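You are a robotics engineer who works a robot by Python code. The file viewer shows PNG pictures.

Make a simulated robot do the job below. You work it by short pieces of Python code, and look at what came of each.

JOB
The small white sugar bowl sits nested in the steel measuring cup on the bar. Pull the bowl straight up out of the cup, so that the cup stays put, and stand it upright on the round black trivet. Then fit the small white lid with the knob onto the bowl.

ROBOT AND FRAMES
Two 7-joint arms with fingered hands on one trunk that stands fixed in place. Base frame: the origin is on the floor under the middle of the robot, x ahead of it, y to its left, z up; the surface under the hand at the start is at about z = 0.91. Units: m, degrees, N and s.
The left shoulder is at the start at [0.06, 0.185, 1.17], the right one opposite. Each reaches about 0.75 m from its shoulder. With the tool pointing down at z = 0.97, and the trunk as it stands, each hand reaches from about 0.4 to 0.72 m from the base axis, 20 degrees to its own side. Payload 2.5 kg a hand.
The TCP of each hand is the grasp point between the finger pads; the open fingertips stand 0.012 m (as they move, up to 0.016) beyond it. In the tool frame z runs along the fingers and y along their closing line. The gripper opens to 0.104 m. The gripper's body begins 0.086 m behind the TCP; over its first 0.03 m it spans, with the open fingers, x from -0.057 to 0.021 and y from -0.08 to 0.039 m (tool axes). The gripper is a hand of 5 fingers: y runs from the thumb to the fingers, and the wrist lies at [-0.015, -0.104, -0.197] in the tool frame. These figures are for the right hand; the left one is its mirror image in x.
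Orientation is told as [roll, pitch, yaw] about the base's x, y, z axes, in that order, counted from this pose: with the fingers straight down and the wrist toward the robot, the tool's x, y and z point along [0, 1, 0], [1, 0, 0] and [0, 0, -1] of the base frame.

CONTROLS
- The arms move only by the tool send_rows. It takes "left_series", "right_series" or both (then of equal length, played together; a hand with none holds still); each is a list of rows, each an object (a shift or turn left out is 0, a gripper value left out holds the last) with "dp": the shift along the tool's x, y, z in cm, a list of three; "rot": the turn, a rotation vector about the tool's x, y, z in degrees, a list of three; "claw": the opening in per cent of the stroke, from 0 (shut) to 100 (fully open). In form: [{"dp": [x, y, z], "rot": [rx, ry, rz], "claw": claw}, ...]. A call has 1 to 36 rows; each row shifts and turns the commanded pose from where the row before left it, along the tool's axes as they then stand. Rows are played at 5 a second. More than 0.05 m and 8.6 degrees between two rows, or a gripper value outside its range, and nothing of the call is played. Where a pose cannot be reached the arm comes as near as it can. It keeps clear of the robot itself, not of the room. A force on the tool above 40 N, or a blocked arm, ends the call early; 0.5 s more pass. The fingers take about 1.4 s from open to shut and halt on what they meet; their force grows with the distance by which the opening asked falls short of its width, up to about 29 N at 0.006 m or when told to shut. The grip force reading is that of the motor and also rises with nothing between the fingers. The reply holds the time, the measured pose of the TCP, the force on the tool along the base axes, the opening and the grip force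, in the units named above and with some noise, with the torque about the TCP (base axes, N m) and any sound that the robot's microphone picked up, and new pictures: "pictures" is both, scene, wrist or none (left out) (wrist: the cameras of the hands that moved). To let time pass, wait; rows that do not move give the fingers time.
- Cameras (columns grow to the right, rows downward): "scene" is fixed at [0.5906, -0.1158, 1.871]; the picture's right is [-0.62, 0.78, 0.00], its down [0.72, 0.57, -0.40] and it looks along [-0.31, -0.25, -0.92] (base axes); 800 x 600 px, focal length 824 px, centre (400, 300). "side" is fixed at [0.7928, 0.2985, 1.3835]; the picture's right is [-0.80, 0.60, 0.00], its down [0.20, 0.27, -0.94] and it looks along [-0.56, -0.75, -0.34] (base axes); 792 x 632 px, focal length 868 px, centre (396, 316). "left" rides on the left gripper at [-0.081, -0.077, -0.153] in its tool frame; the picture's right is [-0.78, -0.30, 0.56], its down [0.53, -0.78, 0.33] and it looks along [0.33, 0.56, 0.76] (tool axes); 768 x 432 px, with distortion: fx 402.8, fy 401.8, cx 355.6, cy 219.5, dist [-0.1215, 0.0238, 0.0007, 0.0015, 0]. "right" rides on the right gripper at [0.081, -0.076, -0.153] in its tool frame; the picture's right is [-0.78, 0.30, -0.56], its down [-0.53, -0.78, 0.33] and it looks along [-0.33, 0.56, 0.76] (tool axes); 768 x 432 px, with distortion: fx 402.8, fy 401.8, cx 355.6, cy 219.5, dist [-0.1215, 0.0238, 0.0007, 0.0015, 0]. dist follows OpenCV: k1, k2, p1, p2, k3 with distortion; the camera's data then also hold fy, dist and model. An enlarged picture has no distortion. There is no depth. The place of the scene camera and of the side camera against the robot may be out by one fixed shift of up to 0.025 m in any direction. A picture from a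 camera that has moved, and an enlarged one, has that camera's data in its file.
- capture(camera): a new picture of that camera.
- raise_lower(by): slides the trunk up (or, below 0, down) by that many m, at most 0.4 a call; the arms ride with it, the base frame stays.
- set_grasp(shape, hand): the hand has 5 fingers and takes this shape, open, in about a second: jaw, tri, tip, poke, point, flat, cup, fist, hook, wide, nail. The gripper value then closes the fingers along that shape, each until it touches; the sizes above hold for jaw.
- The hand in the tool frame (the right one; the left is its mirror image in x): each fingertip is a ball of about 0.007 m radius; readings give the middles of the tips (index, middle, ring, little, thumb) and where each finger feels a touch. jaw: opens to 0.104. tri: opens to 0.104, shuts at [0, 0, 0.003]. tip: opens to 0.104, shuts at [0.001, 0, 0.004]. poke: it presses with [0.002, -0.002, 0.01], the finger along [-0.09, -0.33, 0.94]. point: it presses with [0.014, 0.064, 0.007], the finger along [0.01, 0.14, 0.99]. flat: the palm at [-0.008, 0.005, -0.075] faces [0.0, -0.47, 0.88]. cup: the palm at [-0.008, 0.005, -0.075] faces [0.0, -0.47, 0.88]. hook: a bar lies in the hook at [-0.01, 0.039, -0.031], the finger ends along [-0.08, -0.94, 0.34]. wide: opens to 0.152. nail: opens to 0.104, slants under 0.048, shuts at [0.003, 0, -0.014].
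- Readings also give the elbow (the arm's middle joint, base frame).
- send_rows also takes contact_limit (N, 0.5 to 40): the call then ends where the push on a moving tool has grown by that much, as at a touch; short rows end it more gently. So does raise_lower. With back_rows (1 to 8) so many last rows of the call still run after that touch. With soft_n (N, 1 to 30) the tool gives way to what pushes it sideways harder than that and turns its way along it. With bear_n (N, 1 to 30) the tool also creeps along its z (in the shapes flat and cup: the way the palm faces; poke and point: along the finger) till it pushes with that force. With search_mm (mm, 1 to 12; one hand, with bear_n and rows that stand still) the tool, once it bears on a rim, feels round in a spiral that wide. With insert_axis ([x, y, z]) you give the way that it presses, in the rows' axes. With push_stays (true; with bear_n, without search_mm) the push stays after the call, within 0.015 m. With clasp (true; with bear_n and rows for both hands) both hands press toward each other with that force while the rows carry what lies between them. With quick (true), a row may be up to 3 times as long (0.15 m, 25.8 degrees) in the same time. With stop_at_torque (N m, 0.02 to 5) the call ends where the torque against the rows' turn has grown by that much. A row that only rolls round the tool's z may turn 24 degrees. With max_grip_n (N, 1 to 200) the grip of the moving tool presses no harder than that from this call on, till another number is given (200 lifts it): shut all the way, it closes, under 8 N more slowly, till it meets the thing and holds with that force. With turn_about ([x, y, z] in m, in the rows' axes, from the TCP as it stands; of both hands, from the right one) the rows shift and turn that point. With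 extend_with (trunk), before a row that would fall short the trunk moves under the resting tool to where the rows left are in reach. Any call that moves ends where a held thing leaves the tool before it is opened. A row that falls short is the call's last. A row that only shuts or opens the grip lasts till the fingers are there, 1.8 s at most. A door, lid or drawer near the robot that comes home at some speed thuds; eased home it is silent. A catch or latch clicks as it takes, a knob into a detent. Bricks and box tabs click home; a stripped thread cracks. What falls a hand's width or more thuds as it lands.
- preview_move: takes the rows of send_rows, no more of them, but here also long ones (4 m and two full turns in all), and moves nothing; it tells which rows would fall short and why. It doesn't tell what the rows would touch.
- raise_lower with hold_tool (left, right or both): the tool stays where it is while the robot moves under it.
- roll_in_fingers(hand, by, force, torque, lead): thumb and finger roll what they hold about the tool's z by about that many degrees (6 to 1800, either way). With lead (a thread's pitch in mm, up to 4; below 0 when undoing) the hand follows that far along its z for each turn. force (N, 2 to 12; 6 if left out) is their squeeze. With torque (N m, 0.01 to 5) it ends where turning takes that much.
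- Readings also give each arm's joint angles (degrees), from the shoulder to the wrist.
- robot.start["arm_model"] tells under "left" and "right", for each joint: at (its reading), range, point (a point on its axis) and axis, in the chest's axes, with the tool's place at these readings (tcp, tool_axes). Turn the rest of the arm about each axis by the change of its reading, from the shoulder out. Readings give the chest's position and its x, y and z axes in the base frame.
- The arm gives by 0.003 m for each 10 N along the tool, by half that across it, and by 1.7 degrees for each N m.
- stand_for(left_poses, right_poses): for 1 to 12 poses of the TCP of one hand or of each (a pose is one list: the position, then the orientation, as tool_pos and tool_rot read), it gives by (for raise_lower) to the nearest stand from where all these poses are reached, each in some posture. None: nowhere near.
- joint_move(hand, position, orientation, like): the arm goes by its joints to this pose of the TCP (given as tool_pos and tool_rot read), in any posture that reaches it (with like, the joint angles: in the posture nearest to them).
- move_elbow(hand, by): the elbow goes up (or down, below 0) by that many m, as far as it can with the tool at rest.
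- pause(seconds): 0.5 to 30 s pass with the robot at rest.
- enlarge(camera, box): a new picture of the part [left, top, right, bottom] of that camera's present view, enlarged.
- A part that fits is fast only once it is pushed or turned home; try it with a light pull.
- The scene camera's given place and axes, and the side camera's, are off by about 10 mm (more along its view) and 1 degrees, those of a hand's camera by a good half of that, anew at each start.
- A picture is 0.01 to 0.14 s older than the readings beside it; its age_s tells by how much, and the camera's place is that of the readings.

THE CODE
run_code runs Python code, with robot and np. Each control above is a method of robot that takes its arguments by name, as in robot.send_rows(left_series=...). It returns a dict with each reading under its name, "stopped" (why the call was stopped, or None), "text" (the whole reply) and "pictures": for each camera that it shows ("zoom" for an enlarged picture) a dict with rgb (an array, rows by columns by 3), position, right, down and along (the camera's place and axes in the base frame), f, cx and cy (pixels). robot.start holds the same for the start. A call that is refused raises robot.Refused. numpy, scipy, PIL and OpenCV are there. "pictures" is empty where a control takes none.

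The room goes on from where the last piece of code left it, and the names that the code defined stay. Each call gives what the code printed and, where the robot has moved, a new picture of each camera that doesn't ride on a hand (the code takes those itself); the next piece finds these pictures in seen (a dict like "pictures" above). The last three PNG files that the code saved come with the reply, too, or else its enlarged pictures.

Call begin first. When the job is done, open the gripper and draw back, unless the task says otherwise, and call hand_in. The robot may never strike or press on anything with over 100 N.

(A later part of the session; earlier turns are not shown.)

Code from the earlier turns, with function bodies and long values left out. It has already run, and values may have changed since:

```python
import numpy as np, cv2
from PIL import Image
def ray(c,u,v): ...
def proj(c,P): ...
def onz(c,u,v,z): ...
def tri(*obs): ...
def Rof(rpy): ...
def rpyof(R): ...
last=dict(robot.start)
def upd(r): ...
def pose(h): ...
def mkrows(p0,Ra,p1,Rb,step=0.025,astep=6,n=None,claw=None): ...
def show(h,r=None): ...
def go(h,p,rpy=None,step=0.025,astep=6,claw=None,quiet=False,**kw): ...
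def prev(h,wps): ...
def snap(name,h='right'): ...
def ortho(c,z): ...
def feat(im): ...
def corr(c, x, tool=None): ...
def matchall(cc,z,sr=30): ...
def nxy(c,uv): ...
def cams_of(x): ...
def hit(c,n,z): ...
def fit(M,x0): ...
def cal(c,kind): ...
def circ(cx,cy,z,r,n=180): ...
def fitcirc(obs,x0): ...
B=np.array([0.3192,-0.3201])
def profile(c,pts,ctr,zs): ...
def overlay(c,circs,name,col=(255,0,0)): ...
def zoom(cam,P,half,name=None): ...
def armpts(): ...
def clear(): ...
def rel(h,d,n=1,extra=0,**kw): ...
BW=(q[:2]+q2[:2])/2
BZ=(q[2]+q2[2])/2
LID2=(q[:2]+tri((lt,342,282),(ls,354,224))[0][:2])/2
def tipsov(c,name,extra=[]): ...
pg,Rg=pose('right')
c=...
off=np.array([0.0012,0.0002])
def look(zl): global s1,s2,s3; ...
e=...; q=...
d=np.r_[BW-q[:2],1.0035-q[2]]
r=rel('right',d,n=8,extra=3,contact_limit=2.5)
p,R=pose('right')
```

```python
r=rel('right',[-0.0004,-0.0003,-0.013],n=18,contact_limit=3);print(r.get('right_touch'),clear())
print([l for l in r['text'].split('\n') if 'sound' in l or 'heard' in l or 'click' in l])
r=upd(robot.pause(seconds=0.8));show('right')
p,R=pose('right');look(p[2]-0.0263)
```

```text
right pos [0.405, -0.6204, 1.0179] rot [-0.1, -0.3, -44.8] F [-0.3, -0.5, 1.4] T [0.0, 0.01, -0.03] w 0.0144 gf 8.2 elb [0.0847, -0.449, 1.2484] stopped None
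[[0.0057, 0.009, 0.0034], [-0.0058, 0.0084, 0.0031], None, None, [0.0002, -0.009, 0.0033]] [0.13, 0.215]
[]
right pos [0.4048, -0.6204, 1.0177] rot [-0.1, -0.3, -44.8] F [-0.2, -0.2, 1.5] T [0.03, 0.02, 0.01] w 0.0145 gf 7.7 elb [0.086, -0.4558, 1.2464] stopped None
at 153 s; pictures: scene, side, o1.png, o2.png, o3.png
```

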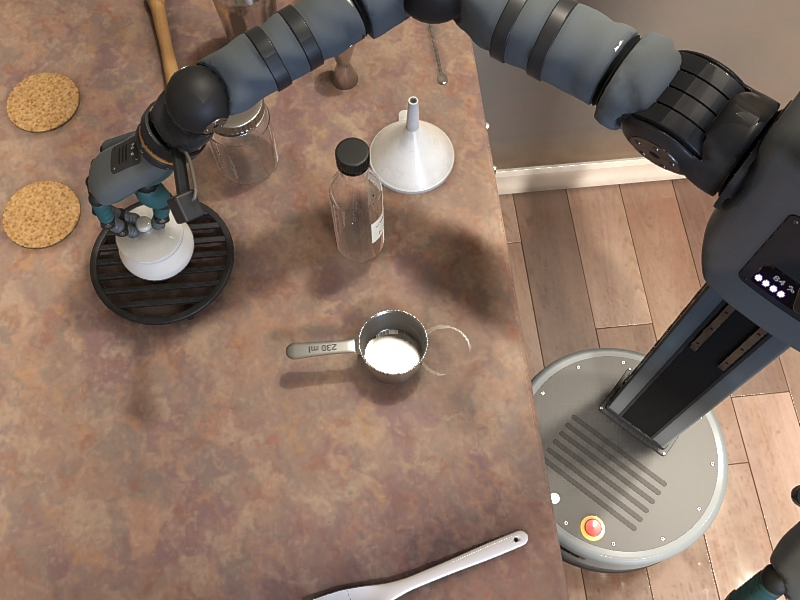

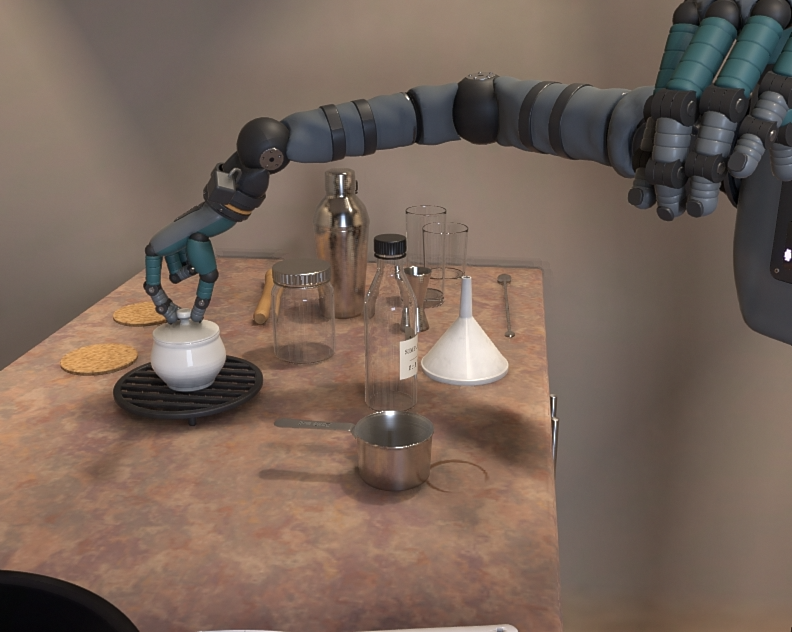

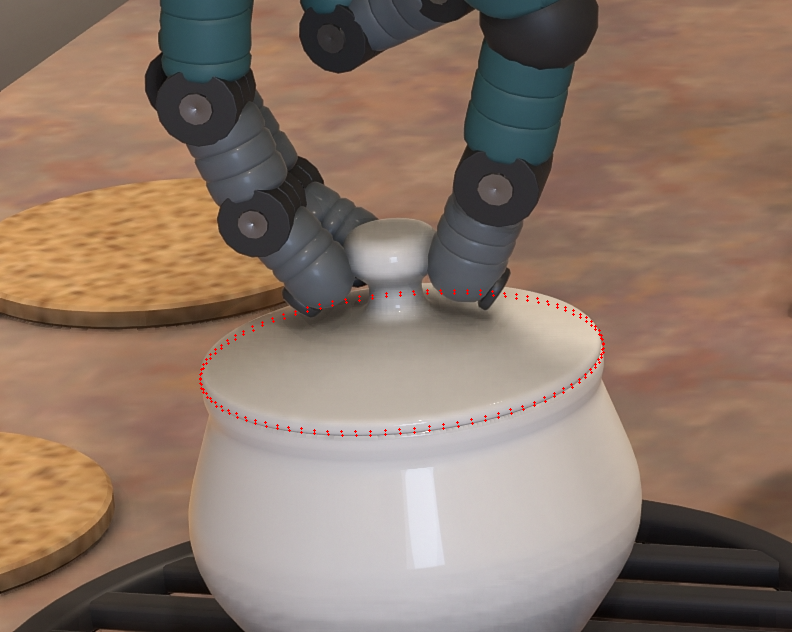

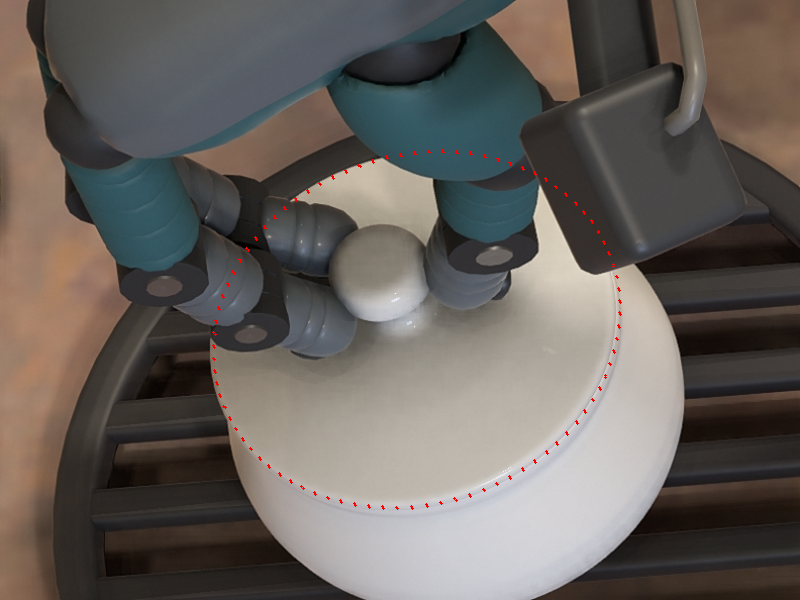

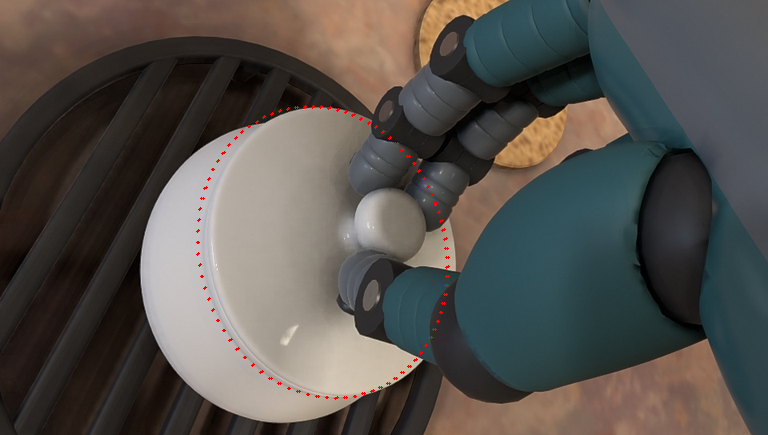

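```python
r=upd(robot.send_rows(right_series=[{}]*8,bear_n=4));show('right');print(r.get('right_touch'))
r=upd(robot.send_rows(right_series=[{'claw':40},{},{},{}]));show('right');print(r.get('right_touch'),r['right_fingertips'])
if not r.get('right_touch'):
    r=rel('right',[0,0,0.02],n=5,contact_limit=3);print(r.get('right_touch'))
    r=rel('right',[0,0,0.08],n=6);print(clear())
upd(robot.pause(seconds=0.6))
s1=zoom('side',[BW[0],BW[1],0.975],66,'o1.png')
s3=cal(robot.enlarge(camera='right',box=[180,220,440,432])['pictures']['zoom'],'right');Image.fromarray(s3['rgb']).save('o3.png')
```

```text
right pos [0.4049, -0.6204, 1.0178] rot [-0.1, -0.3, -44.8] F [-0.1, 0.3, 3.3] T [0.02, 0.05, -0.02] w 0.0128 gf 7.7 elb [0.0876, -0.4533, 1.2513] stopped None
[[0.0063, 0.009, 0.0035], [-0.0056, 0.0089, 0.003], None, None, [-0.0003, -0.0085, 0.0032]]
right pos [0.4046, -0.6209, 1.018] rot [-0.1, -0.3, -44.8] F [0.4, 0.4, 0.1] T [0.01, 0.0, 0.01] w 0.0428 gf 0.1 elb [0.0857, -0.4565, 1.2491] stopped None
None [[0.0094, 0.0276, 0.0043], [-0.0092, 0.0278, 0.0035], [-0.0246, -0.0068, -0.0553], [-0.0373, -0.0082, -0.0621], [0.0003, -0.029, 0.0033]]
right pos [0.4043, -0.6202, 1.0356] rot [-0.1, -0.3, -44.8] F [-0.6, -0.2, 0.4] T [0.02, 0.01, -0.02] w 0.0428 gf 0.0 elb [0.0823, -0.4567, 1.2462] stopped None
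None
right pos [0.4055, -0.6206, 1.1169] rot [-0.2, -0.3, -44.8] F [0.5, 0.0, -0.3] T [-0.02, -0.02, -0.01] w 0.0428 gf 0.1 elb [0.0867, -0.4515, 1.2748] stopped None
[0.188, 0.245]
at 162 s; pictures: scene, side, o1.png, o3.png
```

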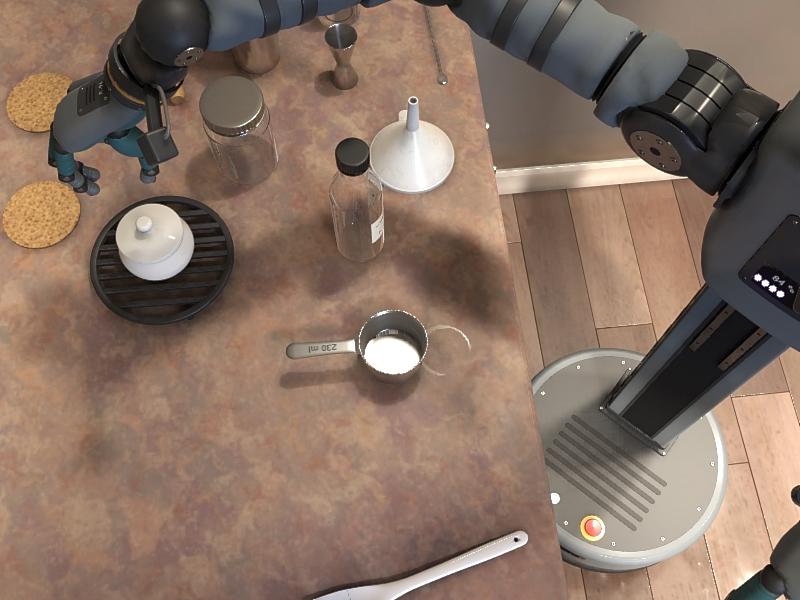

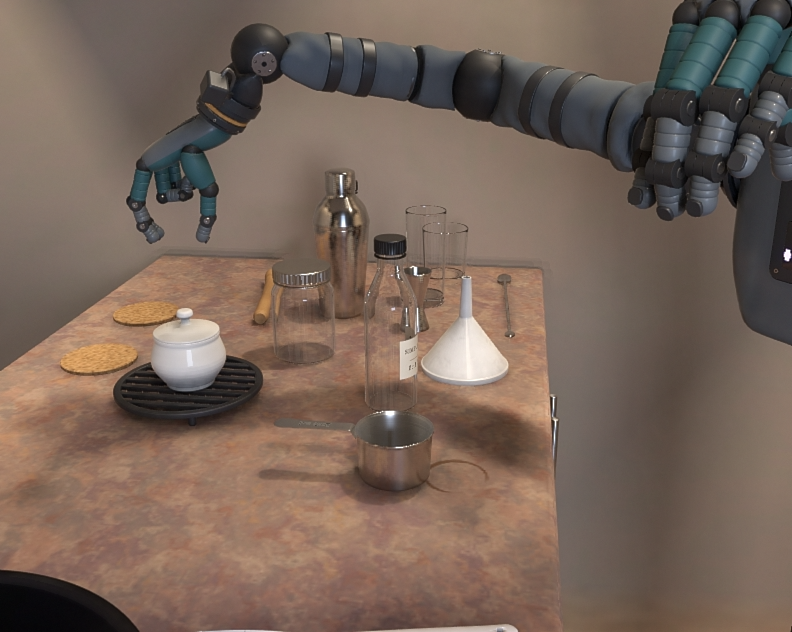

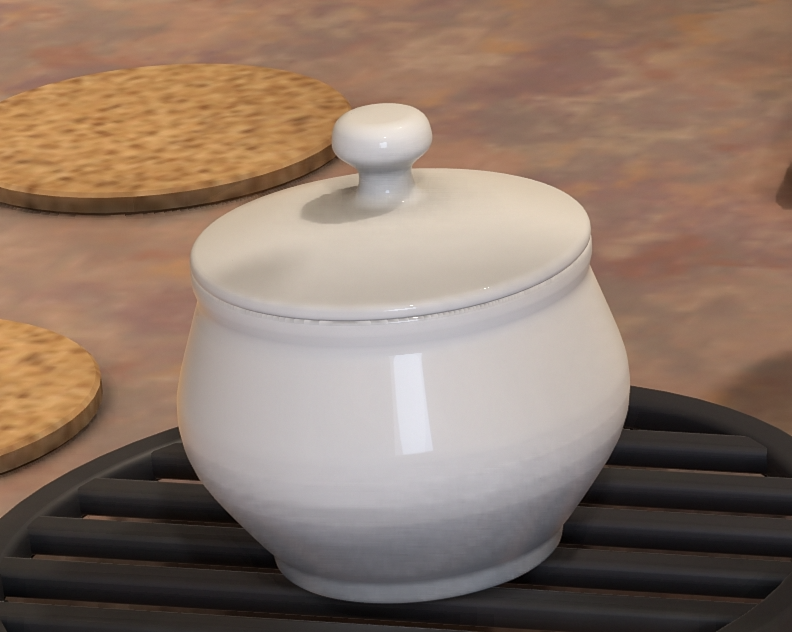

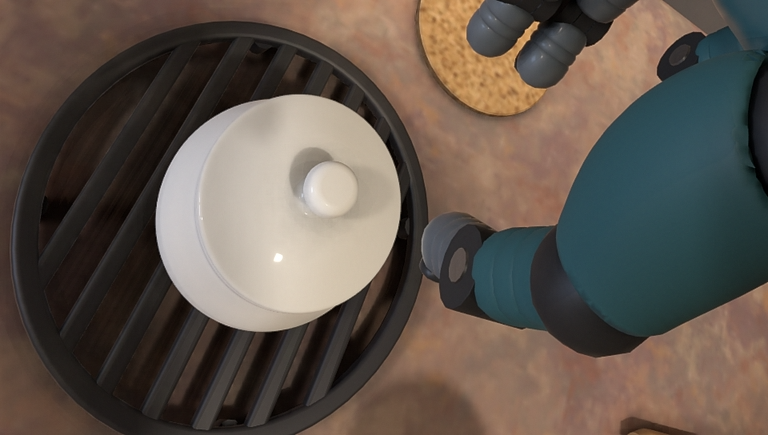

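```python
r=go('right',[0.42,-0.54,1.20],[0,0,-35],step=0.02,claw=100);print(clear())
r=go('right',[0.40,-0.40,1.25],[0,0,-20],step=0.02);print(clear())
upd(robot.pause(seconds=2.0))
s1=zoom('side',[BW[0],BW[1],0.975],66);overlay(s1,[(*BW,0.9935,0.039)],'o1.png')
c=zoom('side',[B[0]+0.02,B[1]-0.02,0.94],120);overlay(c,[(0.3184,-0.3203,0.9592,0.0393),(0.3182,-0.321,0.9088,0.0358),(0.406,-0.4092,0.9559,0.001)],'o2.png')
```

```text
right pos [0.4222, -0.5408, 1.2004] rot [-0.4, 0.2, -35.5] F [-0.4, -0.1, -0.7] T [0.0, 0.02, -0.02] w 0.1016 gf 0.0 elb [0.0848, -0.4447, 1.3184] stopped None
[0.239, 0.289]
right pos [0.3976, -0.4003, 1.2487] rot [0.3, 0.0, -20.1] F [-0.4, 0.9, 0.5] T [0.03, -0.03, -0.02] w 0.1016 gf 0.0 elb [0.0707, -0.4391, 1.3298] stopped None
[0.266, 0.301]
at 168 s; pictures: scene, side, o1.png, o2.png
```

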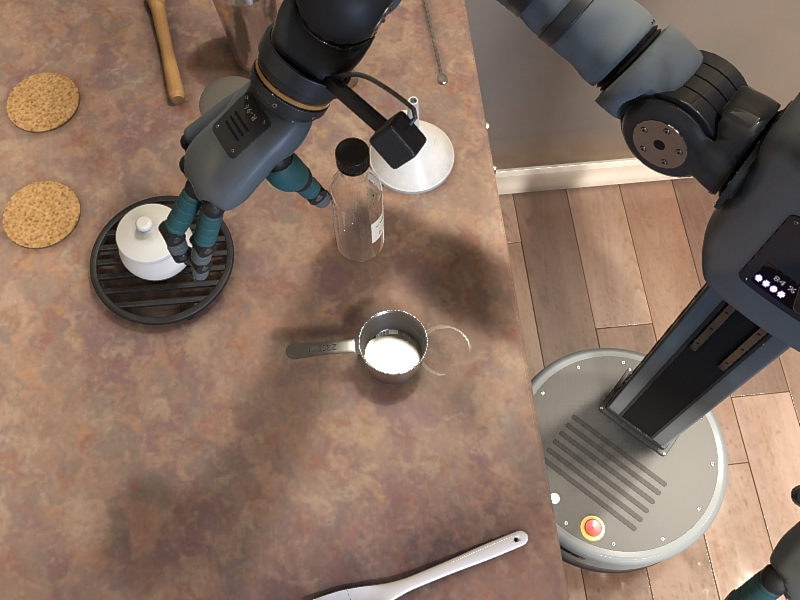

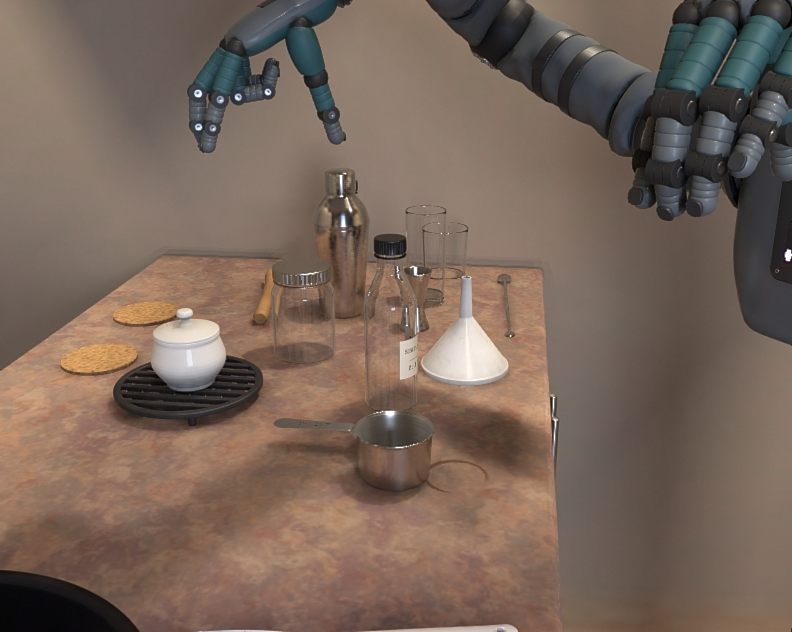

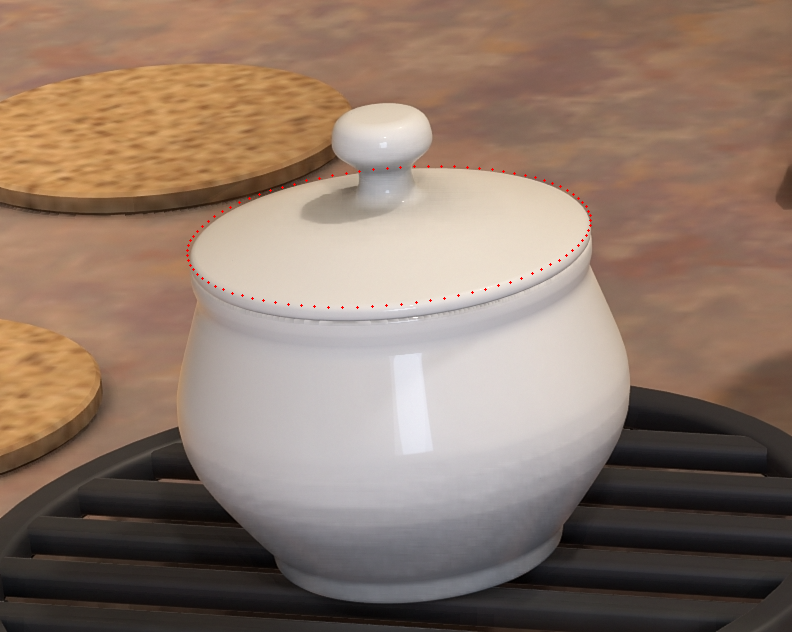

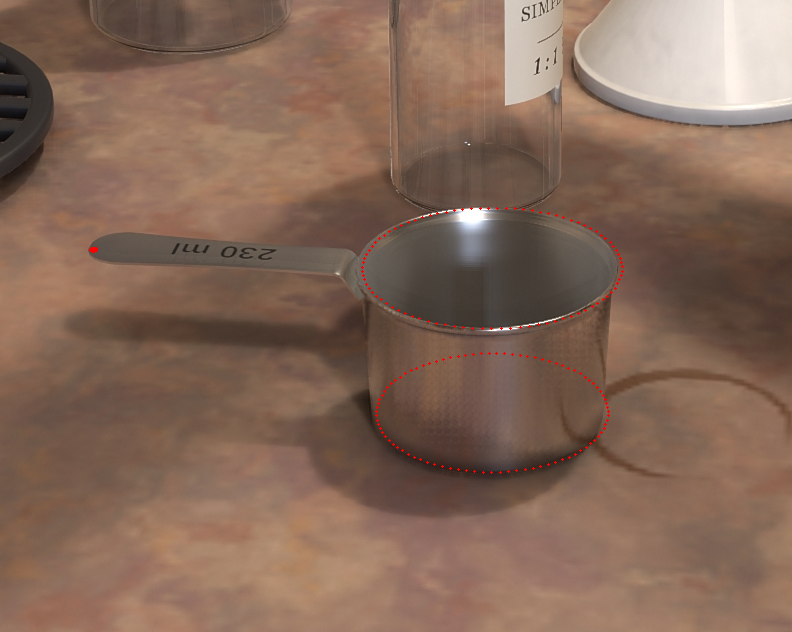

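Request:
hand_in()

```text
Handed in.
```

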